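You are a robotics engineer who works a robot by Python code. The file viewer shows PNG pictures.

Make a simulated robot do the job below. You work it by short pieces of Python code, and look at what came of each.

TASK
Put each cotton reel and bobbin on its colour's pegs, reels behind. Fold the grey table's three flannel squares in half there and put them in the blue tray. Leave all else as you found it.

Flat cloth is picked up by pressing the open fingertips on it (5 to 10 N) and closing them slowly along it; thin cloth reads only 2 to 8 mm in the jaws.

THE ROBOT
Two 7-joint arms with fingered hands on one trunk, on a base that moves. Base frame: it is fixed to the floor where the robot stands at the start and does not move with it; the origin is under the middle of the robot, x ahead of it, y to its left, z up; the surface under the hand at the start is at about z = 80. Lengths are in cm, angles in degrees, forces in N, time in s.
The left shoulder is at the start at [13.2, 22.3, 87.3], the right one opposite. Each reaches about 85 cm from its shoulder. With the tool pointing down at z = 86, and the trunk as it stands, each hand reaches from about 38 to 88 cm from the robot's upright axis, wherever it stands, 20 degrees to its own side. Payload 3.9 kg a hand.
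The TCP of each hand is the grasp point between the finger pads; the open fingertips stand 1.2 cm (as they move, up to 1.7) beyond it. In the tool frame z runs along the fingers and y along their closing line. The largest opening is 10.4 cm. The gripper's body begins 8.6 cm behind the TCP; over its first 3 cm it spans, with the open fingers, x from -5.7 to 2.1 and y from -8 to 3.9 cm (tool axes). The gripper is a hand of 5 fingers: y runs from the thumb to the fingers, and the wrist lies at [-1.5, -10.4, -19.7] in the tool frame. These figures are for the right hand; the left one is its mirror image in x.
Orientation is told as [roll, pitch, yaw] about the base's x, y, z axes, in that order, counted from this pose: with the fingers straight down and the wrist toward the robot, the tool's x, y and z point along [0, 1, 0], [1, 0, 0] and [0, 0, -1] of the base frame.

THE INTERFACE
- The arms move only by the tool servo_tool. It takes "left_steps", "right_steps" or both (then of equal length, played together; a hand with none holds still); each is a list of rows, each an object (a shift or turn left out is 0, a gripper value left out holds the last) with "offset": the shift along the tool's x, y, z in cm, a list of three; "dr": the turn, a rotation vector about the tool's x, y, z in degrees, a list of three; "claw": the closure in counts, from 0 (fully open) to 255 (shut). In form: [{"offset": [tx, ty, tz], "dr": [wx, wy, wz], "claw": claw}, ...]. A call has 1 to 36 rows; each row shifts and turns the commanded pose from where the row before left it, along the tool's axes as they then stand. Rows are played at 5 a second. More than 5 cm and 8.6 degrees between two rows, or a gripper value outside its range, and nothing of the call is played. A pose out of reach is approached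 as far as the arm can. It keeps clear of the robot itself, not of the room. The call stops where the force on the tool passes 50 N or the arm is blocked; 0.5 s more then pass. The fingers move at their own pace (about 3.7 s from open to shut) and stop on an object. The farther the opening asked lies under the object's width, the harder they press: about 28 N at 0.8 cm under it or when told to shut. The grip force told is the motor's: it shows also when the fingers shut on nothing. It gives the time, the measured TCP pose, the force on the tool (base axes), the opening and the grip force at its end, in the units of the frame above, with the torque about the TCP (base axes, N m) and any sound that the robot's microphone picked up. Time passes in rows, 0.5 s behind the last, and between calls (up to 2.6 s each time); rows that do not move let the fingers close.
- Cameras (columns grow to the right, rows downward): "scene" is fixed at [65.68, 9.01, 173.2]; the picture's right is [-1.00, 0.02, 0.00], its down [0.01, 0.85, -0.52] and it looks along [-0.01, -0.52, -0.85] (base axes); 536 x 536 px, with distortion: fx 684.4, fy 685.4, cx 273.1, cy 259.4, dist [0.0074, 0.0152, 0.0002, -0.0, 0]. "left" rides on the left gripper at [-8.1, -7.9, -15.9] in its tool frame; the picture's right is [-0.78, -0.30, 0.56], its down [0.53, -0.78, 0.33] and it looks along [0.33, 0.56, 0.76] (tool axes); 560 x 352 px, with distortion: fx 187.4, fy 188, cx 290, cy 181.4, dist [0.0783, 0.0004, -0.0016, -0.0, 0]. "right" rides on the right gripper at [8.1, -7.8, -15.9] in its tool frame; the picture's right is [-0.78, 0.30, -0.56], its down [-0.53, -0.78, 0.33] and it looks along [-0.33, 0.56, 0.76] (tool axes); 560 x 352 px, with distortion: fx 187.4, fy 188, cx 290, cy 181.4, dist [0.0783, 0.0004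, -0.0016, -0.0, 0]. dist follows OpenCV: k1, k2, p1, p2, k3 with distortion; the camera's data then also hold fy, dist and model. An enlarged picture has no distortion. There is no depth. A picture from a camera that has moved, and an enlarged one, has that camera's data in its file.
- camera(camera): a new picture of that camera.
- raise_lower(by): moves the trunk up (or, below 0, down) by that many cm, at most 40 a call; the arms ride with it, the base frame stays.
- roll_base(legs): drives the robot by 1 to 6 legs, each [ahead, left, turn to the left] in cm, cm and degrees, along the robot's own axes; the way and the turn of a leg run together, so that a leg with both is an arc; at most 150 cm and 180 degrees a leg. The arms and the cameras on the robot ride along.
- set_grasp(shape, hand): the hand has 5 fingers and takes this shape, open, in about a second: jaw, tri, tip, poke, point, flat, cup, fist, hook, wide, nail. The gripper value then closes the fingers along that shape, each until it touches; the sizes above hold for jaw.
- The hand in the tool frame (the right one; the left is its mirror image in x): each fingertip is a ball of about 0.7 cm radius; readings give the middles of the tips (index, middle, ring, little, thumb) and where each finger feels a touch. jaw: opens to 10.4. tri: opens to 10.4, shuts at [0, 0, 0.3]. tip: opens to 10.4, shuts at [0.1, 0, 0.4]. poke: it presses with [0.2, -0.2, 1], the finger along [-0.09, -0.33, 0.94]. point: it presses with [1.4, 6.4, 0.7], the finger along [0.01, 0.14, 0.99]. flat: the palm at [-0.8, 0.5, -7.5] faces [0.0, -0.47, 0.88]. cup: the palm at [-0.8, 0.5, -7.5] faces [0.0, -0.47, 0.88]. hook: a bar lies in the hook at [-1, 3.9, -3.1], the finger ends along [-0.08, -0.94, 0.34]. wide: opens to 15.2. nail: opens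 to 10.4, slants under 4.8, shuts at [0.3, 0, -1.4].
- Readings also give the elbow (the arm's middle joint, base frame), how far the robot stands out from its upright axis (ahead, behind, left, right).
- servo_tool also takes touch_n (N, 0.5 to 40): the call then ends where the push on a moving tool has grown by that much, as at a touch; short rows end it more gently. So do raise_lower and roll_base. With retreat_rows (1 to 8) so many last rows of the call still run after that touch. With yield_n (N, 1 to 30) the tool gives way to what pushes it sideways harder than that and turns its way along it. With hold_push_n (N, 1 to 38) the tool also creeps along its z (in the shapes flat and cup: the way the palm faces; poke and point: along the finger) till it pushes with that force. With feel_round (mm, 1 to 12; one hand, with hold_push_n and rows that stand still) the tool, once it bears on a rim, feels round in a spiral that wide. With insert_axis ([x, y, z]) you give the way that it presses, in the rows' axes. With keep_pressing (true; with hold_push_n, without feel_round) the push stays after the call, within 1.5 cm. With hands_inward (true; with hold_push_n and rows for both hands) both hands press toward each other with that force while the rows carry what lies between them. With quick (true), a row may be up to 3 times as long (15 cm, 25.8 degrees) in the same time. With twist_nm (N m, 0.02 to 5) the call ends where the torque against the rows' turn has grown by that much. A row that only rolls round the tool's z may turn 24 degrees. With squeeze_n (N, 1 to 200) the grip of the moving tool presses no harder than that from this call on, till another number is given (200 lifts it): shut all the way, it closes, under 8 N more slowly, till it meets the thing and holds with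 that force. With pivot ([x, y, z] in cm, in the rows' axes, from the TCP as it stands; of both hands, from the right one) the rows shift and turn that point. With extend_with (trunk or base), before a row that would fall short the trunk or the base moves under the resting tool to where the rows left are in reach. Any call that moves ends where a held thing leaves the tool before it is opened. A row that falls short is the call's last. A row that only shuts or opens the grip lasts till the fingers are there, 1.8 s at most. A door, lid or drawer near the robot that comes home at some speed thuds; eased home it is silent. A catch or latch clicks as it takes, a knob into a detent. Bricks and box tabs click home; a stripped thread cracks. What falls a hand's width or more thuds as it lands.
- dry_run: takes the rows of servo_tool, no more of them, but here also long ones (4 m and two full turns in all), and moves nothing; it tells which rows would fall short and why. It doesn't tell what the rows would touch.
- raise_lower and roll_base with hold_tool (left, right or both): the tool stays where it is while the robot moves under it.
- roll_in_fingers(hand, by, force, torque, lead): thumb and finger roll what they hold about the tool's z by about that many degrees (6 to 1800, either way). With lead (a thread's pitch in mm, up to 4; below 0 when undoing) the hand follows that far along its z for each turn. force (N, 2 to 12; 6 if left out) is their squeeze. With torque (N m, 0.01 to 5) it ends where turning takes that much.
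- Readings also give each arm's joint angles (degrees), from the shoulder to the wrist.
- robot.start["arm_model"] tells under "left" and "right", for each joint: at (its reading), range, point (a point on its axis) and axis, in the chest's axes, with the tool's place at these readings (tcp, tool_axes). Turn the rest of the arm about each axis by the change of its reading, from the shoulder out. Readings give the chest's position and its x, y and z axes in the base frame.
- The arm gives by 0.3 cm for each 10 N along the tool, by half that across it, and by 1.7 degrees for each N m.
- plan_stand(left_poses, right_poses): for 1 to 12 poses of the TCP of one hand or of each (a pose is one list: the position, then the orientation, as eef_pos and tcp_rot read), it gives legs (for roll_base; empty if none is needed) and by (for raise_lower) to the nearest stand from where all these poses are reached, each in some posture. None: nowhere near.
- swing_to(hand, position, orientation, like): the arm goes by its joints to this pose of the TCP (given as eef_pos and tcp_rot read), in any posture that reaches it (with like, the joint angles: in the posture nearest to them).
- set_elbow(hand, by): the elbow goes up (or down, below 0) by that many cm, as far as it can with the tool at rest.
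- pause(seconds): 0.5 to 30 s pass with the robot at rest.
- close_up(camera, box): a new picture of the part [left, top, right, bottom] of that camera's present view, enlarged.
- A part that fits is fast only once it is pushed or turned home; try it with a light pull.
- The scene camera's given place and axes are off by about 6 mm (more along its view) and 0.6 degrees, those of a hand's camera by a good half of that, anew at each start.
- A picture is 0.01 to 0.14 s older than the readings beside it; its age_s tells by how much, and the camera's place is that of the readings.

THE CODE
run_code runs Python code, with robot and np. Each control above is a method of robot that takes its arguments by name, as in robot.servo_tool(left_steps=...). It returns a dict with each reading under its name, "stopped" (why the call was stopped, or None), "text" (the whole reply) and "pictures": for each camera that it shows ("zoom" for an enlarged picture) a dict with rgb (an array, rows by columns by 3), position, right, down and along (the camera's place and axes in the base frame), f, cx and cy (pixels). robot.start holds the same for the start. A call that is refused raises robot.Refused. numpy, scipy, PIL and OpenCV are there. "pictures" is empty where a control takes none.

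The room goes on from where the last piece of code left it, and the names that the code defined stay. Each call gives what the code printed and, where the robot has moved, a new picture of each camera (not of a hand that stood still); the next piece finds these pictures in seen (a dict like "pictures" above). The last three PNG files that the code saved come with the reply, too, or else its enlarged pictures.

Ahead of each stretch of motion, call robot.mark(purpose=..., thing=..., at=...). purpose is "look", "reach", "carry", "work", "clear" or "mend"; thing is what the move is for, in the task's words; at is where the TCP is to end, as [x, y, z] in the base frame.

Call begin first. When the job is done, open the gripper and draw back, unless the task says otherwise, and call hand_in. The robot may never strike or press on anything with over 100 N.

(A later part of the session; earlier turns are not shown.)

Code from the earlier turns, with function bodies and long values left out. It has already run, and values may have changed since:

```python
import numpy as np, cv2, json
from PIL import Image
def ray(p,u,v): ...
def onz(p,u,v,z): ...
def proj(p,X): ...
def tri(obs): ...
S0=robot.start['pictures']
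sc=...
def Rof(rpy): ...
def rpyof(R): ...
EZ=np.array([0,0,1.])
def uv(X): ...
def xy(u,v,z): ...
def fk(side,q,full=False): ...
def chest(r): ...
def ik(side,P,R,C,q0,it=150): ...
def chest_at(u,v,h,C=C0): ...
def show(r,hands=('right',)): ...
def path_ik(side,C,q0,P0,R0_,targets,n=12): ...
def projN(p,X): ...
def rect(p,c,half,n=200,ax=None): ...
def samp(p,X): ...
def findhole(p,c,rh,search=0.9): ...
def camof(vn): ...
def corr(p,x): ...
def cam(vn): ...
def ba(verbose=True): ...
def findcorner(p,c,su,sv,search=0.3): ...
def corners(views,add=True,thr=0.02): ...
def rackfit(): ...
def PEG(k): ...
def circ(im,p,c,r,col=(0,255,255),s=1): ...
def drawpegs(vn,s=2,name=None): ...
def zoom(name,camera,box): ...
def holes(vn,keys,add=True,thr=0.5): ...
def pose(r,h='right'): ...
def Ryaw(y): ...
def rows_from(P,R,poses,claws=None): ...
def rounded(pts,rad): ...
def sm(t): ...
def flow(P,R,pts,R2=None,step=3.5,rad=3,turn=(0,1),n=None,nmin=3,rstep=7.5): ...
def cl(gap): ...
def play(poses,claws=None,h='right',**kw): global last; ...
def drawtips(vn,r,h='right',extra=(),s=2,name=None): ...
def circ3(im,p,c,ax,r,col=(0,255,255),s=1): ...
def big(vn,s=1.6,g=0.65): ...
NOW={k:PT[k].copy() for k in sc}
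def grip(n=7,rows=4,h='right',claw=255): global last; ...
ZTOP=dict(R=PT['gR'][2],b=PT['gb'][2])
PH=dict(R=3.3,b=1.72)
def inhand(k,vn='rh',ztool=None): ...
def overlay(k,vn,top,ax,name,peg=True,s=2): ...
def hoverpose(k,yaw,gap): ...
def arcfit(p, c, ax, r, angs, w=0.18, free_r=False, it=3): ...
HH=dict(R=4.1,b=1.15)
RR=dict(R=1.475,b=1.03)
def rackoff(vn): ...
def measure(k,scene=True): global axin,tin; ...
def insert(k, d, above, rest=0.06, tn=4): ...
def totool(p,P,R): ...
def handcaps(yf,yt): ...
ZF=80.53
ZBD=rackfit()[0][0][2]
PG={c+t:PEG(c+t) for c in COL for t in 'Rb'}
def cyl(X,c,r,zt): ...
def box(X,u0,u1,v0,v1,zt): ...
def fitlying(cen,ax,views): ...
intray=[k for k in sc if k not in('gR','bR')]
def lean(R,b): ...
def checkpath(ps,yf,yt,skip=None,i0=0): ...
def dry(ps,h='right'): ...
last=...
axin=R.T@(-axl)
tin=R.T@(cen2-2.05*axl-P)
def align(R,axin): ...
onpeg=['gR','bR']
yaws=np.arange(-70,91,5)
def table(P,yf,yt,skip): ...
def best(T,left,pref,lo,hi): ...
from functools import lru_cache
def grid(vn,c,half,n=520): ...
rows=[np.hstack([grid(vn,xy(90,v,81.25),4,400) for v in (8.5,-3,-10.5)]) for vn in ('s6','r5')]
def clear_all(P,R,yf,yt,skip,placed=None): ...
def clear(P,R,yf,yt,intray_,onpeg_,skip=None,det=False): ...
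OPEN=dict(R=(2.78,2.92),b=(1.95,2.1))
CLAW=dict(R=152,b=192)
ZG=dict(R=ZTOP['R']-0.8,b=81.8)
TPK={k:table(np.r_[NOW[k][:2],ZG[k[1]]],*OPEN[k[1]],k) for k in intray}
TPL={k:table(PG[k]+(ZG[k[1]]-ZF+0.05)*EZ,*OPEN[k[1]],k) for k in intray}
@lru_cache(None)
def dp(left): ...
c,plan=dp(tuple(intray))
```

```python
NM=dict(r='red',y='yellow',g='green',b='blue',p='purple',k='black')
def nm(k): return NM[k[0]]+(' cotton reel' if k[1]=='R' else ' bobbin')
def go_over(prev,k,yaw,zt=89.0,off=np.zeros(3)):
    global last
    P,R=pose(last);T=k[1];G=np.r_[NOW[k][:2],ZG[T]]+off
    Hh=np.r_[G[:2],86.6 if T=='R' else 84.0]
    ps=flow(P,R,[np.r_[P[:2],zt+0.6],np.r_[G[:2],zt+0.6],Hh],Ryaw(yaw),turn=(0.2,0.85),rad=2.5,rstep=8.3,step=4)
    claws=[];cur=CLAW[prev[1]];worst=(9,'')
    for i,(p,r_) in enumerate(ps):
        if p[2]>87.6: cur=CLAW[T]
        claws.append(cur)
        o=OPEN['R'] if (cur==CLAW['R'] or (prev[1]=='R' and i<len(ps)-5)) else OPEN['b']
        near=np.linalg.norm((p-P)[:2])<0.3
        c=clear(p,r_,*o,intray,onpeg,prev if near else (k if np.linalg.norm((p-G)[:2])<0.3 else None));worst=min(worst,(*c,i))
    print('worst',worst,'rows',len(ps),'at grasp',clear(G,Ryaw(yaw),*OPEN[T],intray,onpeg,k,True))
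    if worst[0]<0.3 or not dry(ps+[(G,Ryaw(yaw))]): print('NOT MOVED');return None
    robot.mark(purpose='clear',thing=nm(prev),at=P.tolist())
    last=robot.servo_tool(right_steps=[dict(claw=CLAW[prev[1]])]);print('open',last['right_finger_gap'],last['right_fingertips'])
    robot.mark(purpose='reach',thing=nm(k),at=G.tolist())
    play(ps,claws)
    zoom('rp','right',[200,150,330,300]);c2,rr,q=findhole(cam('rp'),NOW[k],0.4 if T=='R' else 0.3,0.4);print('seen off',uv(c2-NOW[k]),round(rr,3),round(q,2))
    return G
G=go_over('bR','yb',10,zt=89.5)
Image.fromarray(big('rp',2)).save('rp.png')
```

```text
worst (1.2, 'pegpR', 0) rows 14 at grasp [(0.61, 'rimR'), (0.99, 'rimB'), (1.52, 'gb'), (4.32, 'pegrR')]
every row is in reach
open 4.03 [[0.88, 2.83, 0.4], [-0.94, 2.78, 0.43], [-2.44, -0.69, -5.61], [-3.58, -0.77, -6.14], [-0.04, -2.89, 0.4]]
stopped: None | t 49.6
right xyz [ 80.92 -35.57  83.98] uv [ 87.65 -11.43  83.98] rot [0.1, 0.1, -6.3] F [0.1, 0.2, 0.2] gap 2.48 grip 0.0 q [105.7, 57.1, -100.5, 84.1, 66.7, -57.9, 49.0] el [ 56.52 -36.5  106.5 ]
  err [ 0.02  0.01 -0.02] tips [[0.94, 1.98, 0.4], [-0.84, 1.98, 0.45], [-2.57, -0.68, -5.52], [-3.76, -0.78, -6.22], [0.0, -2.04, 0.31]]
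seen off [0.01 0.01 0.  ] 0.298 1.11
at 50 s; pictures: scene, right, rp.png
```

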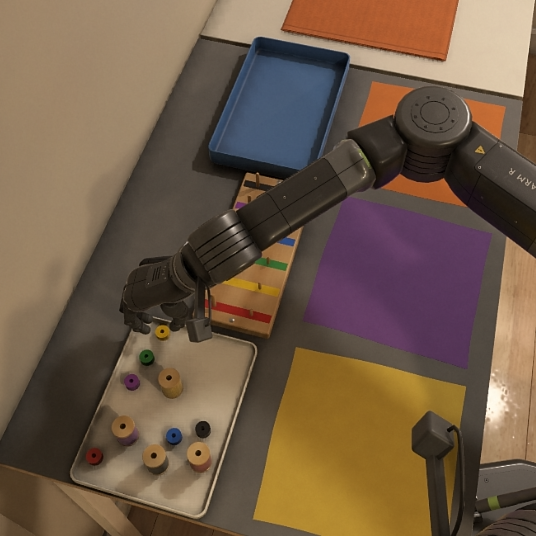

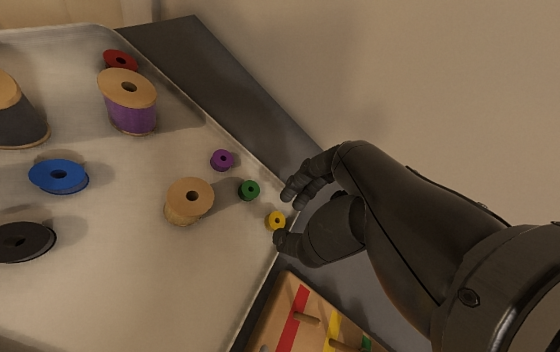

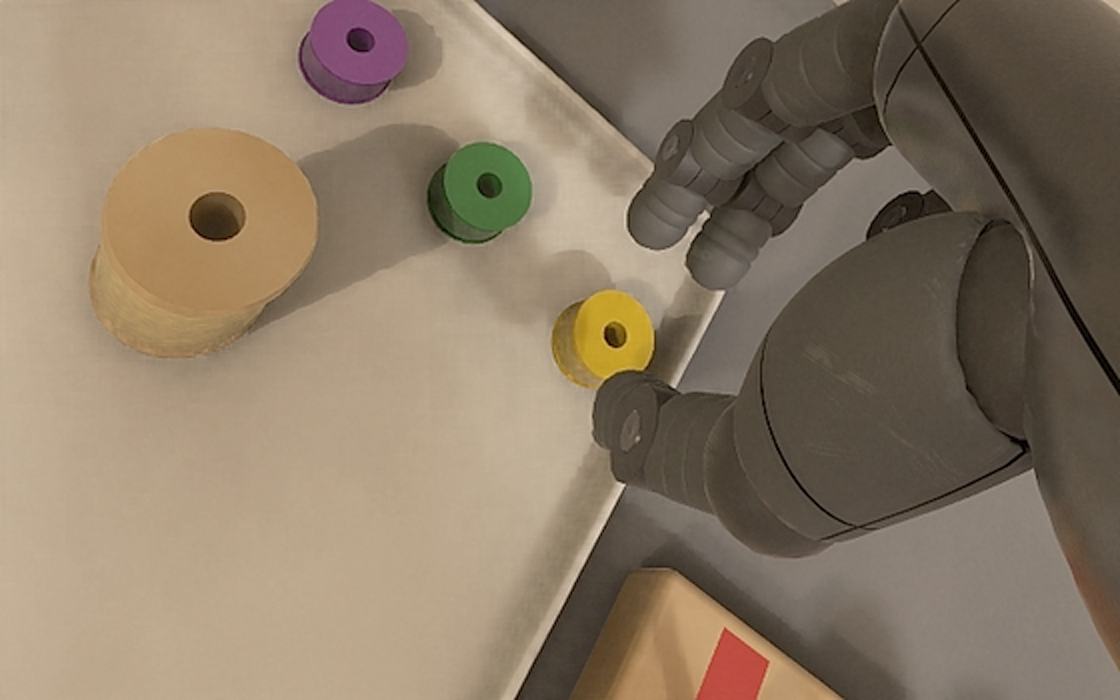

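```python
def take(k,G,yaw):
    global tin,axin
    P,R=pose(last)
    ps=flow(P,R,[G],Ryaw(yaw),n=int(np.ceil((P[2]-G[2])/0.42)));r=play(ps,touch_n=3)
    if r['stopped'] is not None: print('TOUCH');return False
    r=grip(7,2);P,R=pose(last)
    zoom('rh','right',[235,175,335,265]);tin=inhand(k,'rh');axin=R.T@EZ
    overlay(k,'rh',P+R@tin,EZ,'rh.png',False);return True
ok=take('yb',G,10)
```

```text
stopped: None | t 51.1
right xyz [ 80.92 -35.51  81.92] uv [ 87.63 -11.37  81.92] rot [-0.2, -0.3, -6.2] F [-0.4, 0.3, 0.1] gap 2.48 grip 0.1 q [103.4, 56.9, -100.8, 84.4, 64.1, -55.9, 51.0] el [ 56.61 -36.48 105.7 ]
  err [0.02 0.07 0.12] tips [[0.94, 1.98, 0.4], [-0.84, 1.98, 0.45], [-2.57, -0.68, -5.52], [-3.76, -0.78, -6.22], [0.0, -2.04, 0.31]]
stopped: None | t 52.6
right xyz [ 80.92 -35.48  81.85] uv [ 87.63 -11.34  81.85] rot [-0.2, -0.4, -6.2] F [-0.4, 0.2, 0.1] gap 1.25 grip 5.8 q [103.3, 56.9, -100.8, 84.4, 64.0, -55.8, 51.1] el [ 56.61 -36.48 105.7 ]
[[0.93, 1.29, 0.44], [-0.78, 1.36, 0.36], [-2.53, -0.69, -6.13], [-3.62, -0.78, -6.76], [0.04, -1.51, 0.33]]
['right_touch: [[0.53, 0.93, 0.48], [-0.54, 0.96, 0.35], -, -, [0.12, -0.87, 0.27]]']
in hand [-0.04  0.04  0.2 ] r 0.299 q 0.7
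at 53 s; pictures: scene, right, rh.png
```

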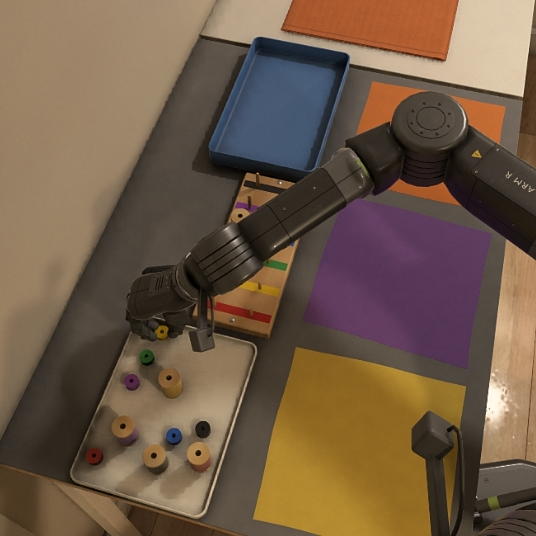

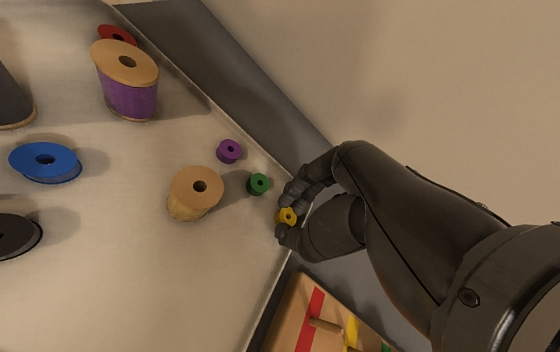

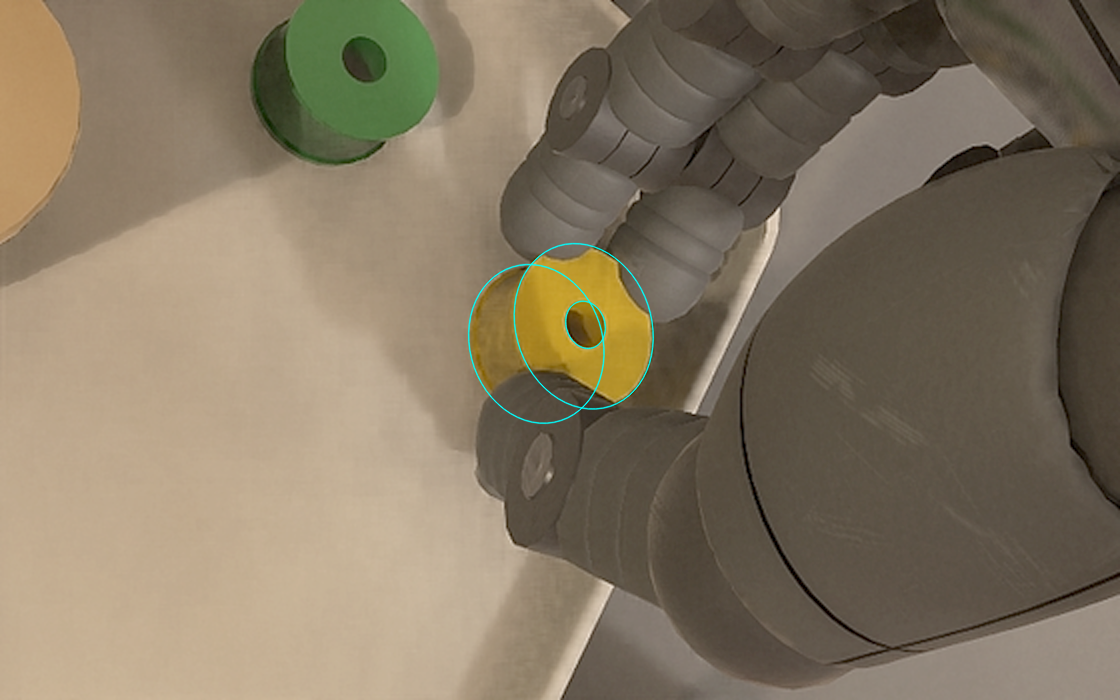

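```python
HOLD=dict(R=(1.8,2.0),b=(1.35,1.55))
def carry(k,yaw,zt=None,gap=0.6):
    P,R=pose(last);T=k[1];H,R2=hoverpose(k,yaw,gap)
    zt=zt or (91.6 if T=='R' else 88.6)
    ps=flow(P,R,[np.r_[P[:2],zt],np.r_[H[:2],zt],H],R2,turn=(0.2,0.8),rad=2.5,step=3.6,rstep=8.3)
    worst=min((*clear(p,r_,*HOLD[T],intray,onpeg,k),i) for i,(p,r_) in enumerate(ps))
    w2=9
    for p,r_ in ps:
        b=p+r_@(tin-axin*HH[T])
        for j in sc:
            if j==k: continue
            obs=[(PG[j],RR[j[1]] if j in onpeg else 0.3,ZBD+max(PH[j[1]],HH[j[1]] if j in onpeg else 0))]+([(NOW[j],RR[j[1]],ZTOP[j[1]])] if j in intray else [])
            for c,rr,zz in obs: w2=min(w2,cyl(b[None],c,rr+RR[T],zz)[0])
    fin=H-(PH[T]+gap)*EZ
    print('worst',worst,'load',round(w2,2),'rows',len(ps),'at place',clear(fin,R2,*OPEN[T],intray,onpeg,k,True))
    if worst[0]<0.2 or w2<0.6 or not dry(ps+[(fin,R2)]): print('NOT MOVED');return None
    robot.mark(purpose='carry',thing=nm(k),at=fin.tolist())
    r=play(ps)
    if r['stopped']: return None
    top,bot,off=measure(k)
    P,R=pose(last);overlay(k,'rp',top,R@axin,'rp.png');overlay(k,'sp',top,R@axin,'sp.png')
    return top,bot,off
m=carry('yb',0,zt=87.6)
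```

```text
worst (0.85, 'rimR', 0) load 1.07 rows 10 at place [(0.77, 'pegyR'), (1.29, 'ongR'), (2.75, 'peggR'), (3.04, 'peggb')]
every row is in reach
stopped: None | t 55.0
right xyz [ 66.36 -42.42  85.58] uv [ 75.6  -22.09  85.58] rot [-0.1, 0.4, -16.4] F [-0.1, 0.2, 0.0] gap 1.22 grip 6.7 q [108.2, 83.1, -98.0, 115.5, 59.3, -70.5, 61.4] el [ 46.34 -47.3  105.5 ]
  err [-0.   -0.01  0.02] tips [[0.83, 1.29, 0.32], [-0.87, 1.32, 0.4], [-2.54, -0.43, -6.65], [-3.73, -0.46, -6.95], [0.04, -1.51, 0.33]]
in hand [-0.1   0.06  0.2 ] r 0.296 q 0.84
bottom(hand)-peg [ 0.02 -0.05  2.34] 0.7674418604651163 top-peg [ 0.03 -0.07  3.49]
bottom(scene)-peg [-0.04 -0.05  2.34] 0.7906976744186046 top(scene)-peg [-0.02 -0.07  3.49] 0.81
rack off 12 [ 0.03 -0.01  0.  ]
at 55 s; pictures: scene, right, rp.png, sp.png
```

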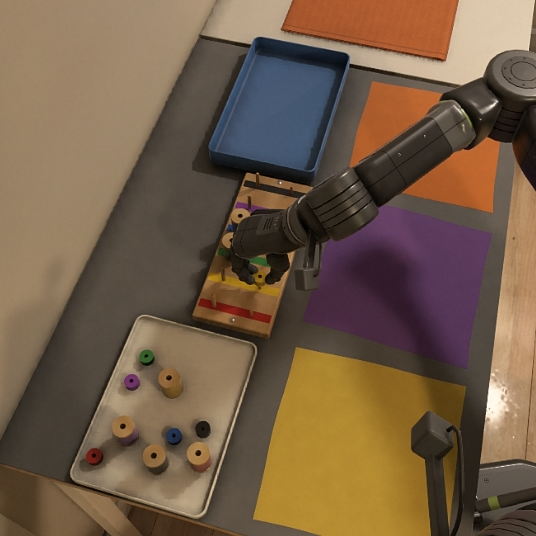

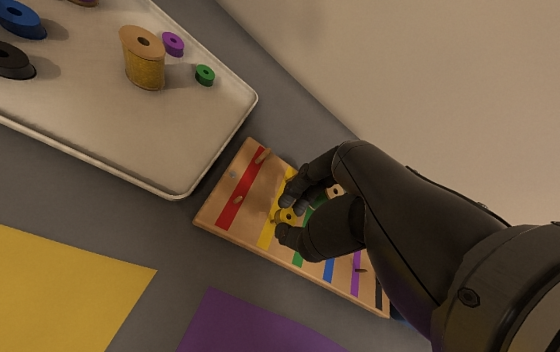

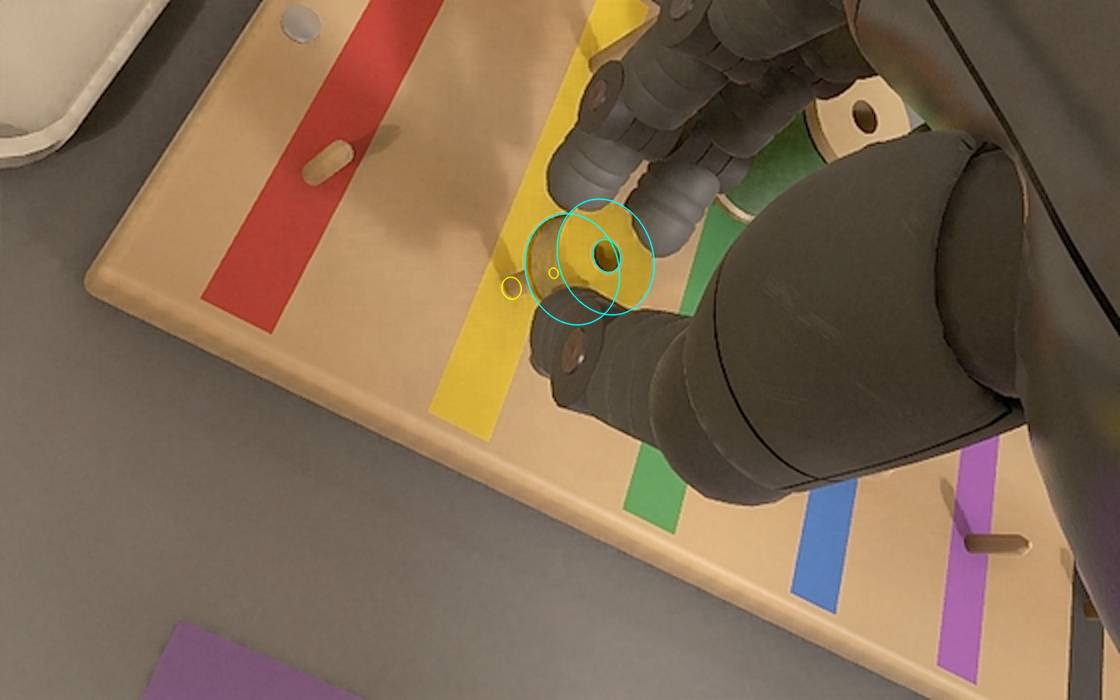

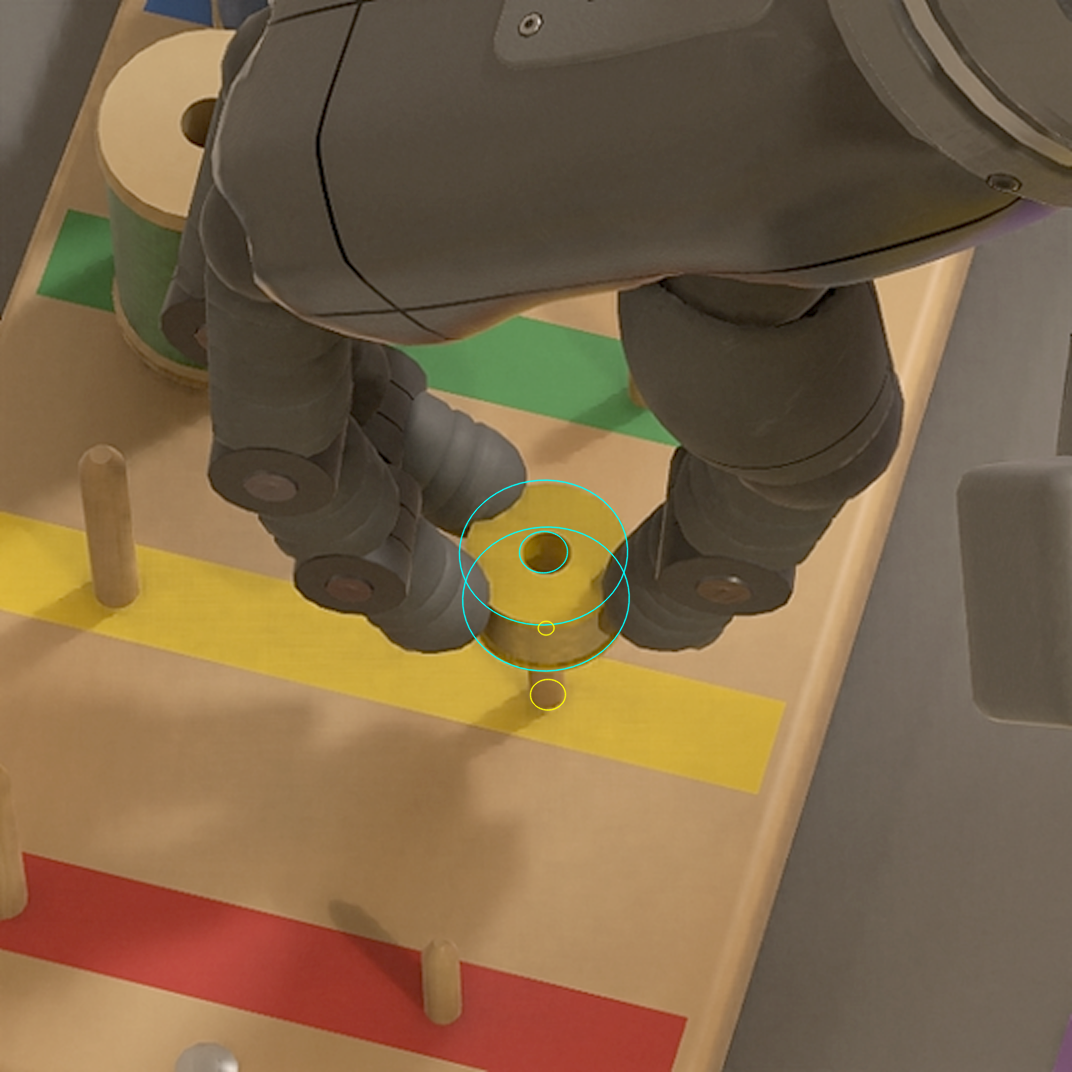

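```python
def seat(k,m,d=None):
    top,bot,off=m
    if d is None: d=(top+bot)/2-off-PEG(k)
    r=insert(k,d,(bot-PEG(k))[2],rest=0.08,tn=3)
    P,R=pose(last);zoom('rp','right',[225,170,335,300]);t=inhand(k,'rp',tin[2]);e=P+R@t-PEG(k);print('top against peg',uv(e),'should be',HH[k[1]])
    overlay(k,'rp',P+R@t,R@axin,'rp.png')
    good=r['stopped'] is None and np.linalg.norm(e[:2])<0.2 and e[2]<HH[k[1]]+0.3
    if good: onpeg.append(k);intray.remove(k)
    print('seated' if good else 'NOT SEATED');return good
ok=seat('yb',m)
```

```text
stopped: None | t 56.9
right xyz [ 66.37 -42.32  83.31] uv [ 75.58 -21.99  83.31] rot [0.0, 0.0, -16.4] F [0.0, -0.5, 0.2] gap 1.22 grip 6.8 q [105.3, 83.1, -99.2, 115.7, 56.1, -67.3, 63.9] el [ 46.43 -47.27 105.2 ]
  err [-0.02  0.04 -0.01] tips [[0.83, 1.29, 0.32], [-0.87, 1.32, 0.4], [-2.54, -0.43, -6.65], [-3.73, -0.46, -6.95], [0.04, -1.51, 0.33]]
in hand [-0.12  0.08  0.2 ] r 0.321 q 0.25
top against peg [0.03 0.   1.22] should be 1.15
seated
at 57 s; pictures: scene, right, rp.png
```

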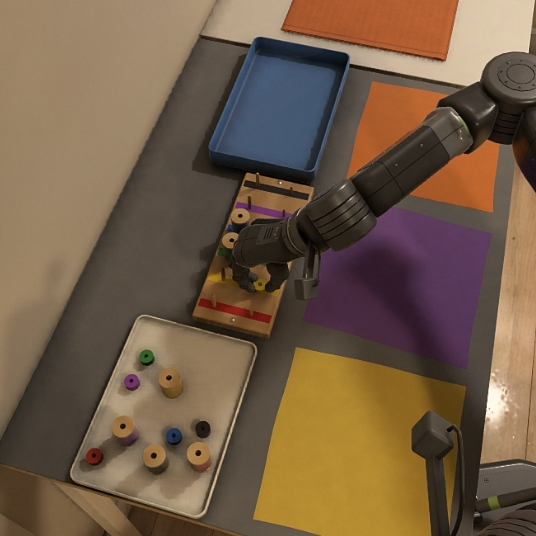

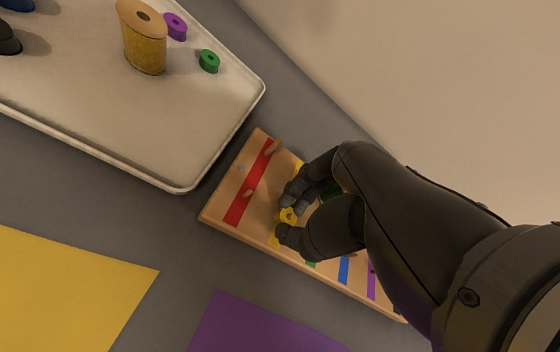

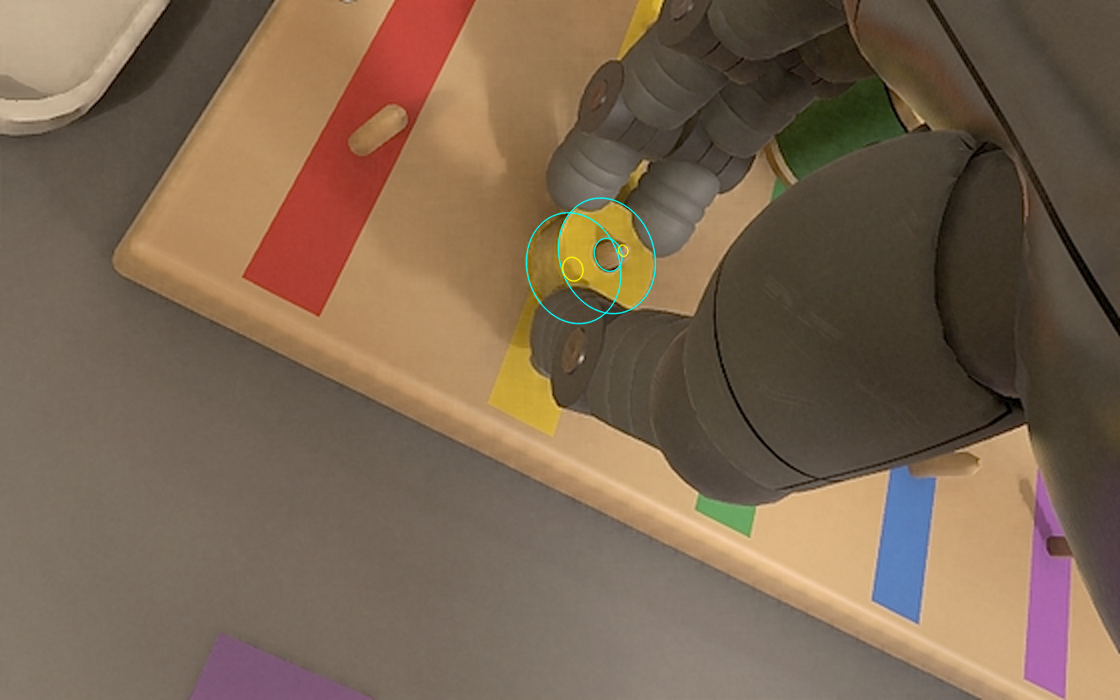

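```python
def fetch(prev,k,ypick,yplace,zt1=88.0,zt2=None,off=np.zeros(3)):
    G=go_over(prev,k,ypick,zt=zt1,off=off)
    if G is None or last['stopped']: return None
    t=last['right_fingertips'];o=OPEN[k[1]]
    if abs(t[0][1]-o[0])>0.2 or abs(t[1][1]-o[0])>0.2 or abs(t[4][1]+o[1])>0.2: print('FINGERS OFF');return None
    if not take(k,G,ypick): return None
    if np.linalg.norm(tin[:2])>0.3 or last['right_finger_gap']<0.8: print('GRASP OFF');return None
    return carry(k,yplace,zt=zt2)
m=fetch('yb','gb',-10,-45,zt1=87.4,zt2=88.4)
```

```text
worst (1.05, 'yR', 9) rows 10 at grasp [(0.59, 'rimB'), (0.85, 'yR'), (2.11, 'pb'), (4.05, 'rimR')]
every row is in reach
open 2.51 [[0.92, 2.02, 0.5], [-0.86, 1.91, 0.4], [-2.52, -0.81, -5.73], [-3.64, -0.92, -6.2], [0.0, -2.09, 0.37]]
stopped: None | t 60.9
right xyz [ 82.95 -31.7   83.93] uv [88.51 -7.14 83.93] rot [0.1, 0.3, -26.3] F [-0.2, 0.2, 0.1] gap 2.51 grip 0.1 q [105.4, 45.5, -101.3, 78.5, 60.0, -70.4, 73.9] el [ 59.15 -30.53 107.1 ]
  err [ 0.   -0.03 -0.07] tips [[0.92, 2.02, 0.5], [-0.85, 1.97, 0.41], [-2.44, -0.7, -5.48], [-3.64, -0.92, -6.2], [0.0, -2.09, 0.37]]
seen off [0.01 0.01 0.  ] 0.298 1.13
stopped: None | t 62.5
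right xyz [ 82.93 -31.69  81.88] uv [88.49 -7.14 81.88] rot [-0.1, -0.3, -26.2] F [-0.4, 0.4, 0.2] gap 2.51 grip 0.1 q [103.2, 45.4, -101.7, 78.7, 57.7, -68.8, 75.7] el [ 59.24 -30.5  106.1 ]
  err [-0.02 -0.02  0.08] tips [[0.92, 2.02, 0.5], [-0.85, 1.97, 0.41], [-2.44, -0.7, -5.48], [-3.64, -0.92, -6.2], [0.0, -2.09, 0.37]]
stopped: None | t 64.0
right xyz [ 82.92 -31.69  81.89] uv [88.48 -7.14 81.89] rot [-0.1, -0.2, -26.2] F [-0.5, 0.6, 0.3] gap 1.16 grip 7.1 q [103.2, 45.5, -101.7, 78.7, 57.8, -68.8, 75.7] el [ 59.24 -30.5  106.1 ]
[[0.83, 1.35, 0.43], [-0.91, 1.29, 0.4], [-2.52, -0.69, -6.18], [-3.61, -0.78, -6.78], [0.03, -1.47, 0.25]]
['right_touch: [[0.49, 1.0, 0.46], [-0.57, 0.81, 0.3], -, -, [0.12, -0.9, 0.35]]']
in hand [0.05 0.05 0.24] r 0.301 q 0.81
worst (1.16, 'yR', 0) load 1.83 rows 13 at place [(0.9, 'onbR'), (0.97, 'ongR'), (1.32, 'pegbb'), (1.61, 'onyb')]
every row is in reach
stopped: None | t 67.1
right xyz [ 64.99 -46.92  85.6 ] uv [ 75.55 -26.79  85.6 ] rot [-0.1, 0.0, -61.3] F [0.0, 0.2, -0.4] gap 1.19 grip 7.5 q [110.6, 76.3, -101.9, 111.6, 55.8, -96.4, 101.9] el [ 49.33 -45.07 106.5 ]
  err [0.02 0.02 0.  ] tips [[0.83, 1.35, 0.43], [-0.78, 1.34, 0.4], [-2.44, -0.45, -6.58], [-3.72, -0.61, -7.15], [-0.04, -1.36, 0.32]]
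in hand [-0.03  0.11  0.24] r 0.3 q 0.6
bottom(hand)-peg [-0.03 -0.05  2.32] 0.7209302325581395 top-peg [-0.   -0.07  3.47]
bottom(scene)-peg [-0.   -0.07  2.32] 0.6511627906976745 top(scene)-peg [-0.   -0.03  3.47] 0.32
rack off 7 [-0.   -0.04  0.  ]
at 67 s; pictures: scene, right, rh.png, rp.png, sp.png
```

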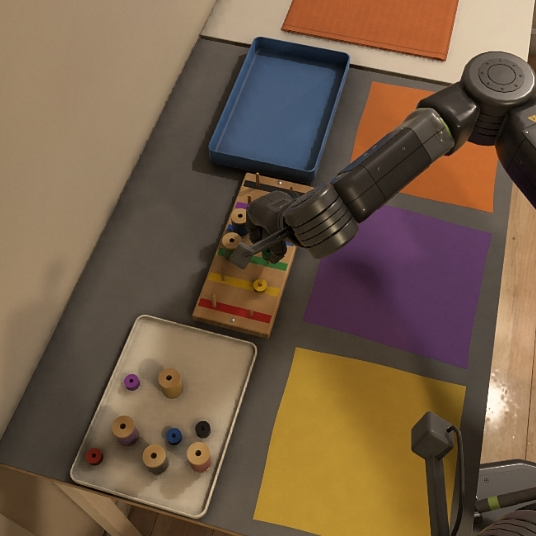

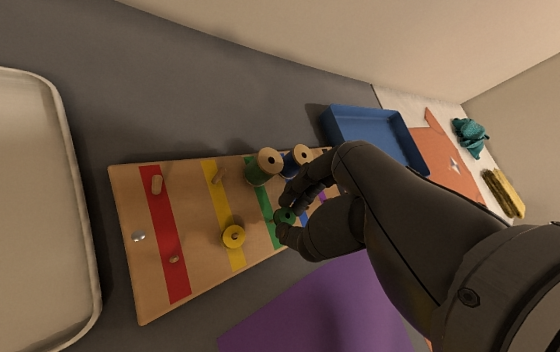

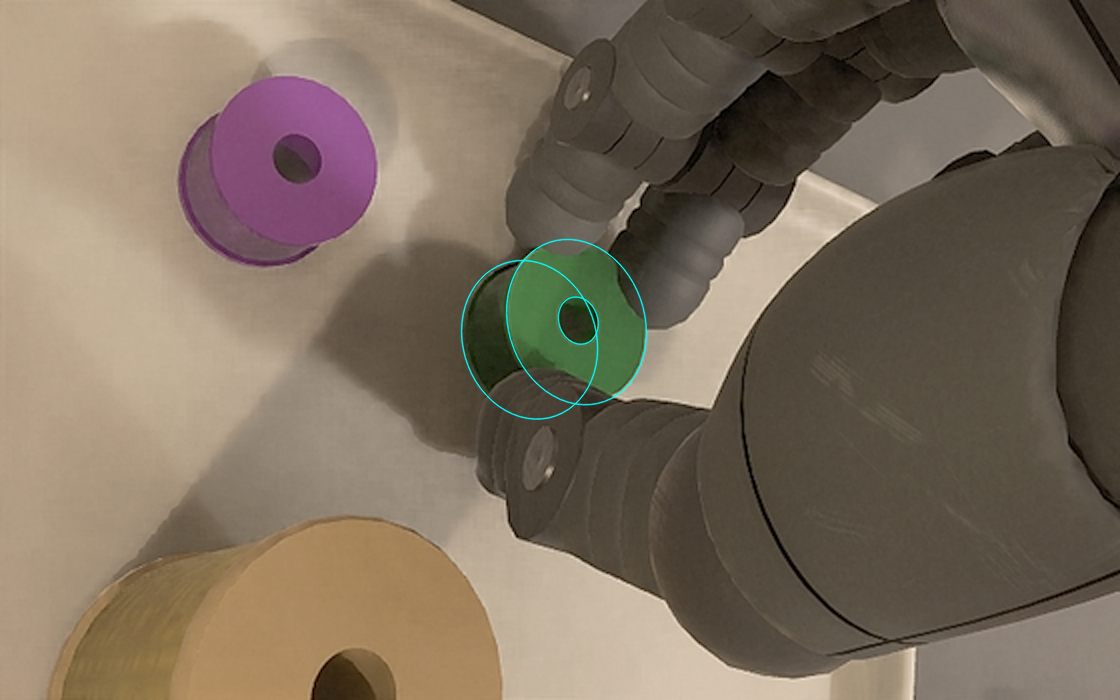

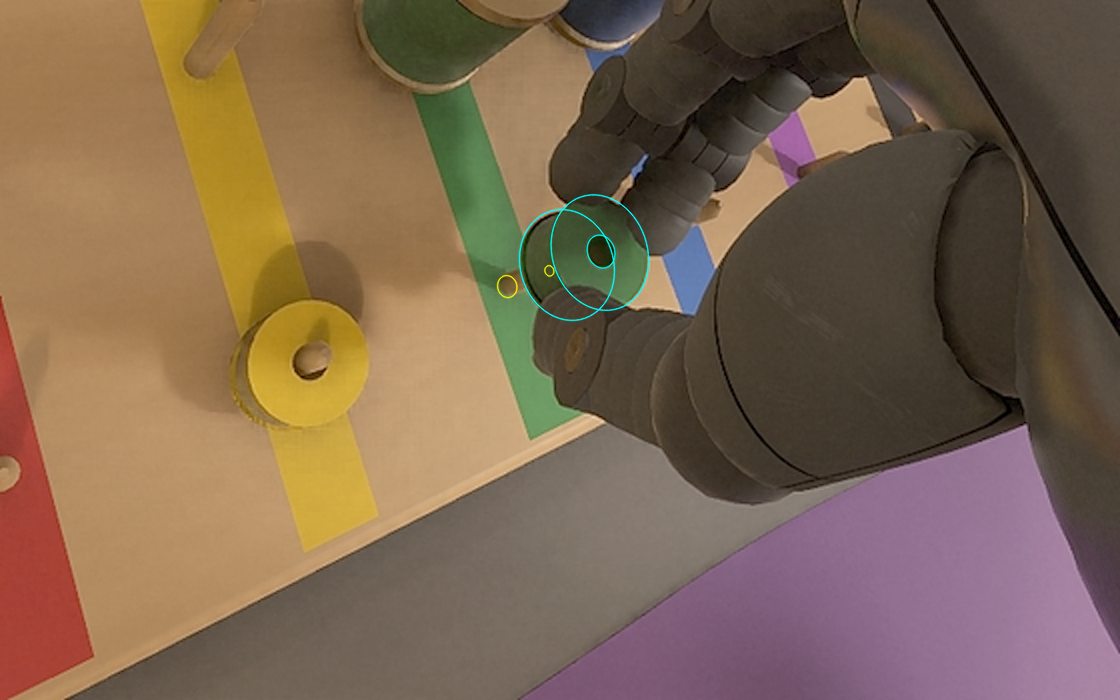

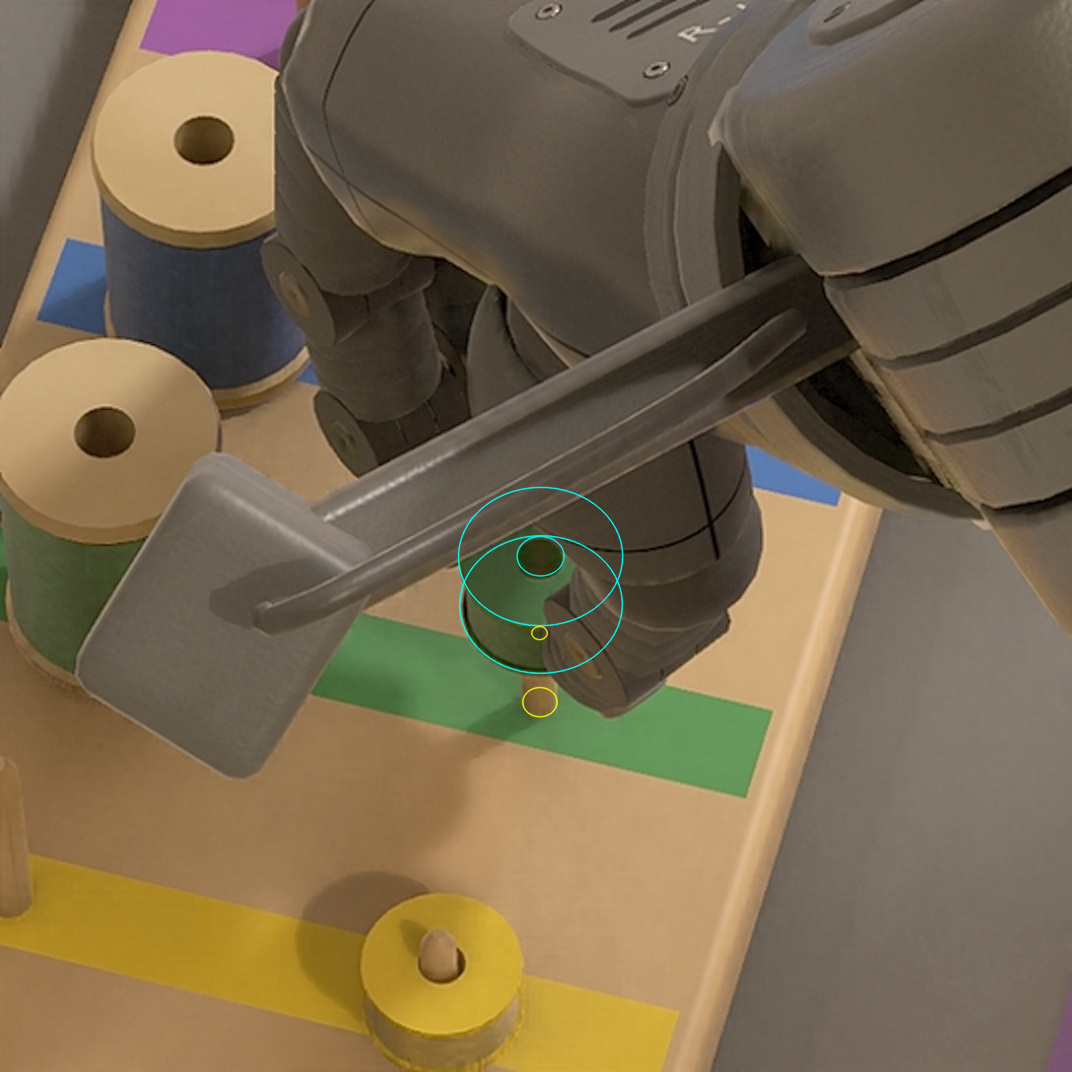

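```python
import os
def sheet():
    ims=[]
    for f,bx in (('rh.png',(380,150,780,500)),('rp.png',(400,90,800,440)),('sp.png',(300,330,780,750))):
        if os.path.exists(f): ims.append(Image.open(f).crop(bx).resize((400,350)));os.remove(f)
    if ims: Image.fromarray(np.hstack([np.array(i) for i in ims])).save('sheet.png')
if seat('gb',m):
    m=fetch('gb','yR',15,5,zt1=88.3)
sheet()
```

```text
stopped: None | t 69.0
right xyz [ 65.   -46.88  83.3 ] uv [ 75.54 -26.75  83.3 ] rot [-0.1, 0.0, -61.3] F [-0.2, 0.1, 0.1] gap 1.19 grip 7.4 q [107.7, 76.1, -102.8, 111.4, 54.0, -93.9, 104.0] el [ 49.5  -44.91 106.  ]
  err [-0.02  0.03 -0.06] tips [[0.83, 1.35, 0.43], [-0.78, 1.34, 0.4], [-2.44, -0.45, -6.58], [-3.72, -0.61, -7.15], [-0.04, -1.36, 0.32]]
in hand [-0.03  0.12  0.24] r 0.309 q 0.05
top against peg [ 0.   -0.04  1.17] should be 1.15
seated
worst (0.93, 'ongR', 0) rows 17 at grasp [(1.94, 'pb'), (4.03, 'pR'), (4.8, 'kb'), (4.98, 'rimB')]
every row is in reach
open 2.41 [[0.88, 2.02, 0.38], [-0.8, 2.1, 0.53], [-2.54, -0.66, -5.72], [-3.59, -0.8, -6.26], [-0.14, -2.1, 0.37]]
stopped: None | t 74.2
right xyz [ 79.07 -27.06  86.59] uv [83.49 -3.78 86.59] rot [-0.2, -0.1, -1.6] F [0.1, 0.3, 0.2] gap 3.89 grip 0.1 q [107.9, 51.5, -99.2, 91.3, 64.9, -63.8, 55.8] el [ 57.79 -33.74 107.8 ]
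  err [ 0.06  0.   -0.01] tips [[0.77, 2.77, 0.45], [-0.78, 2.81, 0.57], [-2.52, -0.67, -5.6], [-3.68, -0.78, -6.15], [-0.03, -2.84, 0.34]]
seen off [-0.02  0.03  0.  ] 0.392 1.09
stopped: None | t 76.0
right xyz [ 79.02 -27.07  83.86] uv [83.44 -3.8  83.86] rot [-0.1, 0.0, -1.1] F [-0.3, 0.1, 0.0] gap 3.89 grip 0.0 q [106.6, 51.5, -101.7, 91.5, 63.2, -60.5, 57.4] el [ 57.92 -33.8  107.1 ]
  err [ 0.01 -0.01 -0.01] tips [[0.77, 2.77, 0.45], [-0.78, 2.81, 0.57], [-2.52, -0.67, -5.6], [-3.68, -0.78, -6.15], [-0.03, -2.84, 0.34]]
stopped: None | t 77.8
right xyz [ 79.   -27.08  83.86] uv [83.43 -3.82 83.86] rot [-0.1, 0.0, -1.1] F [-0.2, 0.2, 0.0] gap 2.15 grip 7.3 q [106.6, 51.6, -101.7, 91.5, 63.2, -60.5, 57.4] el [ 57.92 -33.8  107.1 ]
[[0.88, 1.8, 0.44], [-0.94, 1.62, 0.48], [-2.57, -0.74, -6.13], [-3.64, -0.73, -6.76], [0.1, -2.1, 0.26]]
['right_touch: [[0.63, 1.4, 0.44], [-0.69, 1.18, 0.39], -, -, [0.11, -1.49, 0.27]]']
in hand [-0.01 -0.06 -0.81] r 0.392 q 0.83
worst (2.99, 'pb', 0) load 1.76 rows 12 at place [(1.78, 'onyb'), (2.14, 'pegyb'), (2.21, 'ongR'), (3.39, 'peggR')]
every row is in reach
stopped: None | t 80.6
right xyz [ 71.98 -44.15  89.01] uv [ 81.48 -22.17  89.01] rot [0.0, 0.1, -11.4] F [0.4, 0.3, 0.2] gap 2.11 grip 6.7 q [112.3, 77.0, -97.5, 101.0, 67.5, -67.3, 46.8] el [ 49.07 -45.25 106.6 ]
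  err [-0.04 -0.04 -0.06] tips [[0.88, 1.8, 0.44], [-0.94, 1.62, 0.48], [-2.49, -0.38, -6.65], [-3.69, -0.56, -7.03], [0.11, -2.01, 0.24]]
in hand [-0.01 -0.05 -0.81] r 0.386 q 1.07
bottom(hand)-peg [-0.06  0.06  3.84] 0.6511627906976745 top-peg [-0.01 -0.06  7.94]
bottom(scene)-peg [-0.03 -0.06  3.84] 0.6046511627906976 top(scene)-peg [-0.02 -0.08  7.94] 1.12
rack off 9 [0.02 0.02 0.  ]
at 81 s; pictures: scene, right, sheet.png
```

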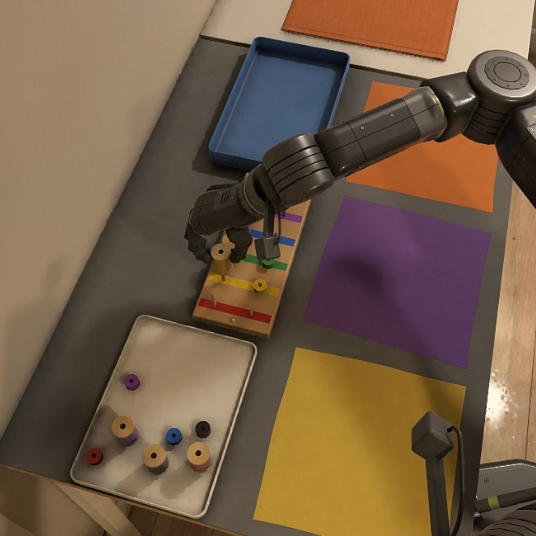

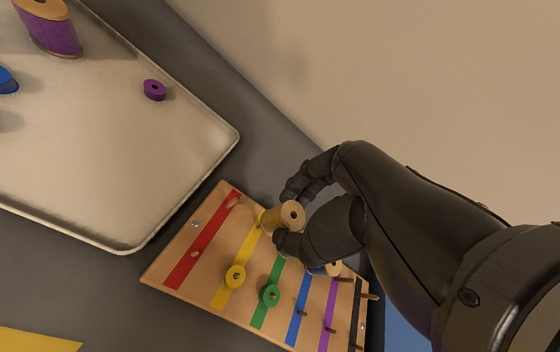

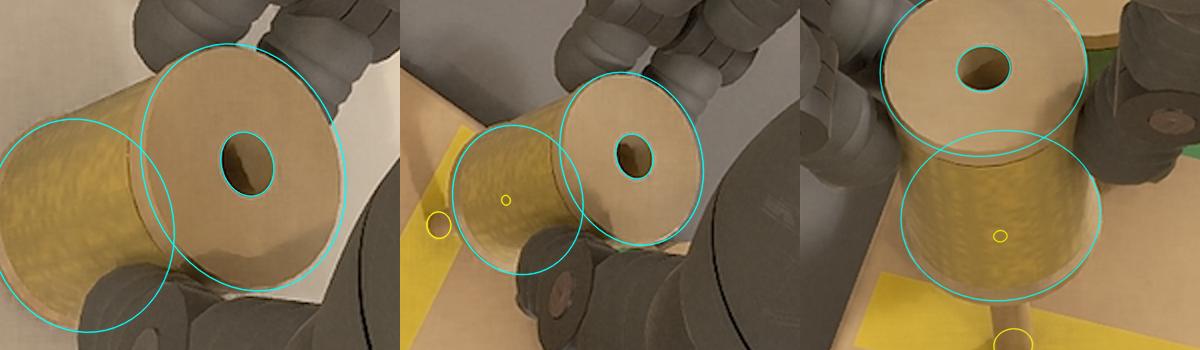

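```python
if seat('yR',m,d=xy(-0.04,-0.05,0)):
    m=fetch('yR','pR',15,5,zt1=88.6)
sheet()
```

```text
stopped: None | t 83.1
right xyz [ 72.1  -44.06  85.23] uv [ 81.57 -22.05  85.23] rot [0.0, 0.1, -11.4] F [-0.9, -0.5, 1.3] gap 2.11 grip 6.7 q [109.5, 76.9, -101.4, 101.1, 64.3, -61.8, 50.0] el [ 49.17 -45.22 106.2 ]
  err [ 0.07  0.05 -0.02] tips [[0.88, 1.8, 0.44], [-0.94, 1.62, 0.48], [-2.49, -0.38, -6.65], [-3.69, -0.56, -7.03], [-0.05, -1.97, 0.33]]
in hand [-0.02 -0.04 -0.81] r 0.39 q 1.09
top against peg [0.09 0.05 4.16] should be 4.1
seated
worst (2.28, 'kR', 11) rows 12 at grasp [(1.5, 'kR'), (1.62, 'rb'), (2.28, 'bb'), (2.34, 'rimB')]
every row is in reach
open 4.09 [[0.95, 2.84, 0.45], [-0.83, 2.81, 0.44], [-2.53, -0.74, -5.78], [-3.71, -0.71, -6.26], [-0.05, -2.86, 0.29]]
stopped: None | t 87.7
right xyz [ 84.61 -20.32  86.78] uv [86.91  4.24 86.78] rot [0.2, 0.0, -1.1] F [-0.1, 0.1, 0.1] gap 4.09 grip 0.1 q [106.8, 36.1, -99.1, 73.9, 67.9, -62.2, 53.5] el [ 60.35 -25.38 108.1 ]
  err [-0.08  0.05  0.18] tips [[0.95, 2.84, 0.45], [-0.83, 2.81, 0.44], [-2.5, -0.73, -5.66], [-3.71, -0.71, -6.26], [-0.05, -2.86, 0.29]]
seen off [0.   0.03 0.  ] 0.391 1.16
stopped: None | t 89.5
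right xyz [ 84.7  -20.43  83.86] uv [87.03  4.16 83.86] rot [0.2, 0.0, -1.1] F [-0.2, 0.0, 0.0] gap 4.09 grip 0.1 q [103.8, 36.1, -99.4, 73.7, 65.5, -59.8, 54.9] el [ 60.45 -25.35 106.7 ]
  err [ 0.01 -0.06 -0.01] tips [[0.95, 2.84, 0.45], [-0.83, 2.81, 0.44], [-2.5, -0.73, -5.66], [-3.71, -0.71, -6.26], [-0.05, -2.86, 0.29]]
stopped: None | t 91.2
right xyz [ 84.71 -20.37  83.83] uv [87.02  4.22 83.83] rot [0.2, 0.0, -1.1] F [-0.1, -0.2, 0.6] gap 2.28 grip 5.8 q [103.8, 36.1, -99.4, 73.7, 65.5, -59.7, 55.0] el [ 60.51 -25.23 106.6 ]
[[0.92, 1.91, 0.43], [-0.89, 1.89, 0.39], [-2.51, -0.62, -6.11], [-3.54, -0.74, -6.77], [-0.03, -1.95, 0.33]]
['right_touch: [[0.7, 1.43, 0.37], [-0.72, 1.33, 0.27], -, -, [0.11, -1.41, 0.23]]']
in hand [ 0.09  0.06 -0.84] r 0.393 q 0.88
worst (1.76, 'kR', 0) load 1.76 rows 21 at place [(2.04, 'pegpb'), (2.26, 'onbR'), (3.31, 'pegkR'), (3.51, 'pegbR')]
every row is in reach
stopped: None | t 95.8
right xyz [ 67.6  -57.6   89.14] uv [ 81.05 -36.31  89.14] rot [-0.1, -0.1, -11.8] F [-0.2, 0.5, 0.0] gap 2.21 grip 6.9 q [110.0, 90.8, -93.2, 92.8, 76.0, -62.7, 23.5] el [ 42.52 -49.56 105.2 ]
  err [-0.26  0.09  0.09] tips [[0.92, 1.91, 0.43], [-0.99, 1.83, 0.42], [-2.49, -0.34, -6.65], [-3.72, -0.5, -6.99], [-0.03, -1.95, 0.33]]
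in hand [ 0.09  0.03 -0.84] r 0.387 q 1.13
bottom(hand)-peg [-0.29 -0.08  3.99] 0.627906976744186 top-peg [-0.31  0.03  8.09]
bottom(scene)-peg [-0.39 -0.05  3.99] 0.9534883720930233 top(scene)-peg [-0.31  0.    8.09] 1.13
rack off 8 [0.03 0.   0.  ]
at 96 s; pictures: scene, right, sheet.png
```

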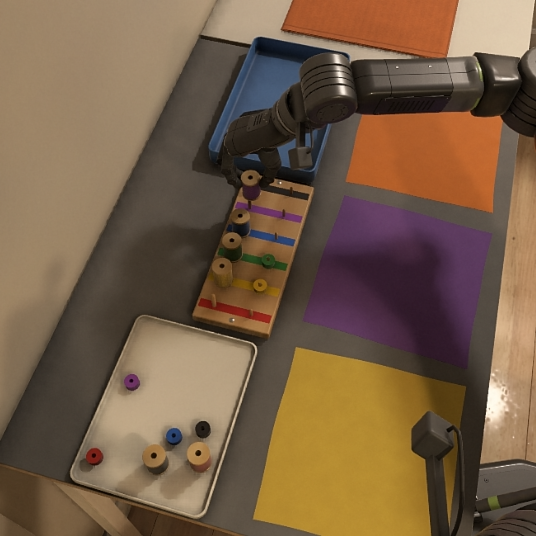

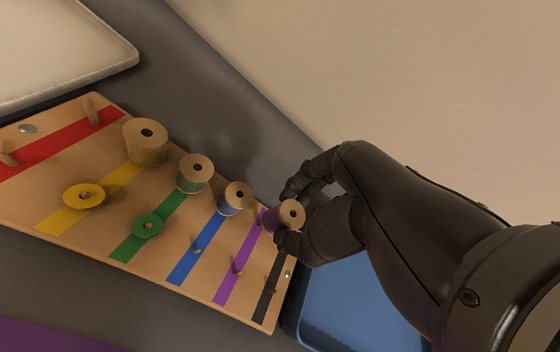

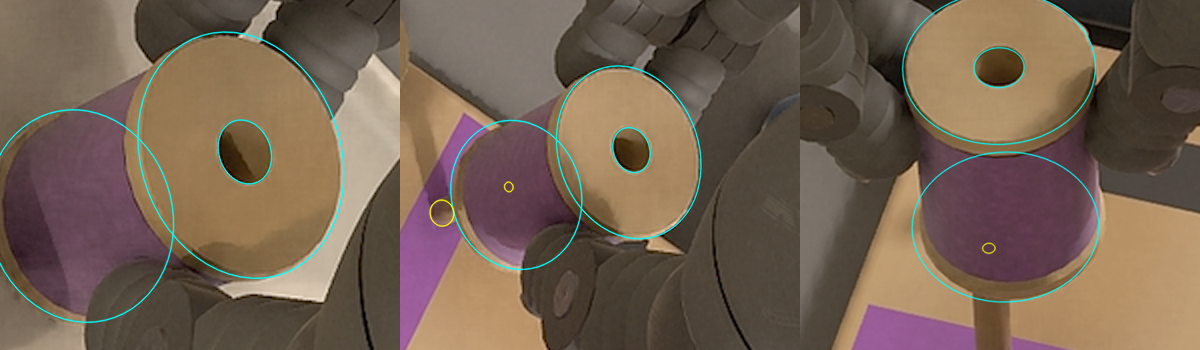

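```python
CAMT=None
def nowpose(h='right'):
    p=robot.camera(camera=h)['pictures'][h];p0=S0[h]
    P0_,R0_=pose(robot.start,h)
    A0=np.c_[p0['right'],p0['down'],p0['along']];A=np.c_[p['right'],p['down'],p['along']]
    D=A@np.linalg.inv(A0);u_,_,vt=np.linalg.svd(D);D=u_@vt
    return p['position']+D@(P0_-p0['position']),D@R0_
Pn,Rn=nowpose();print(uv(Pn),rpyof(Rn),uv(pose(last)[0]))
print(robot.dry_run(right_steps=[dict(offset=[0,0,0])])['text'])
m=measure('pR')
```

```text
[ 81.06 -36.32  89.15] [ -0.12  -0.04 -11.76] [ 81.05 -36.31  89.14]
every row is in reach
right fingertips at the last pose, as now bent (base frame): [[69.6, -57.1, 88.7], [69.2, -58.9, 88.7], [66.7, -60.0, 95.7], [66.3, -61.1, 96.1], [65.6, -57.2, 88.8]]
in hand [ 0.09  0.03 -0.84] r 0.387 q 1.12
bottom(hand)-peg [-0.3  -0.08  3.99] 0.7209302325581395 top-peg [-0.31  0.03  8.09]
bottom(scene)-peg [-0.39 -0.05  3.99] 0.9302325581395349 top(scene)-peg [-0.31  0.    8.09] 1.13
rack off 8 [0.03 0.   0.  ]
at 96 s; pictures: scene, 165_zoom.png, 166_zoom.png, 167_zoom.png
```

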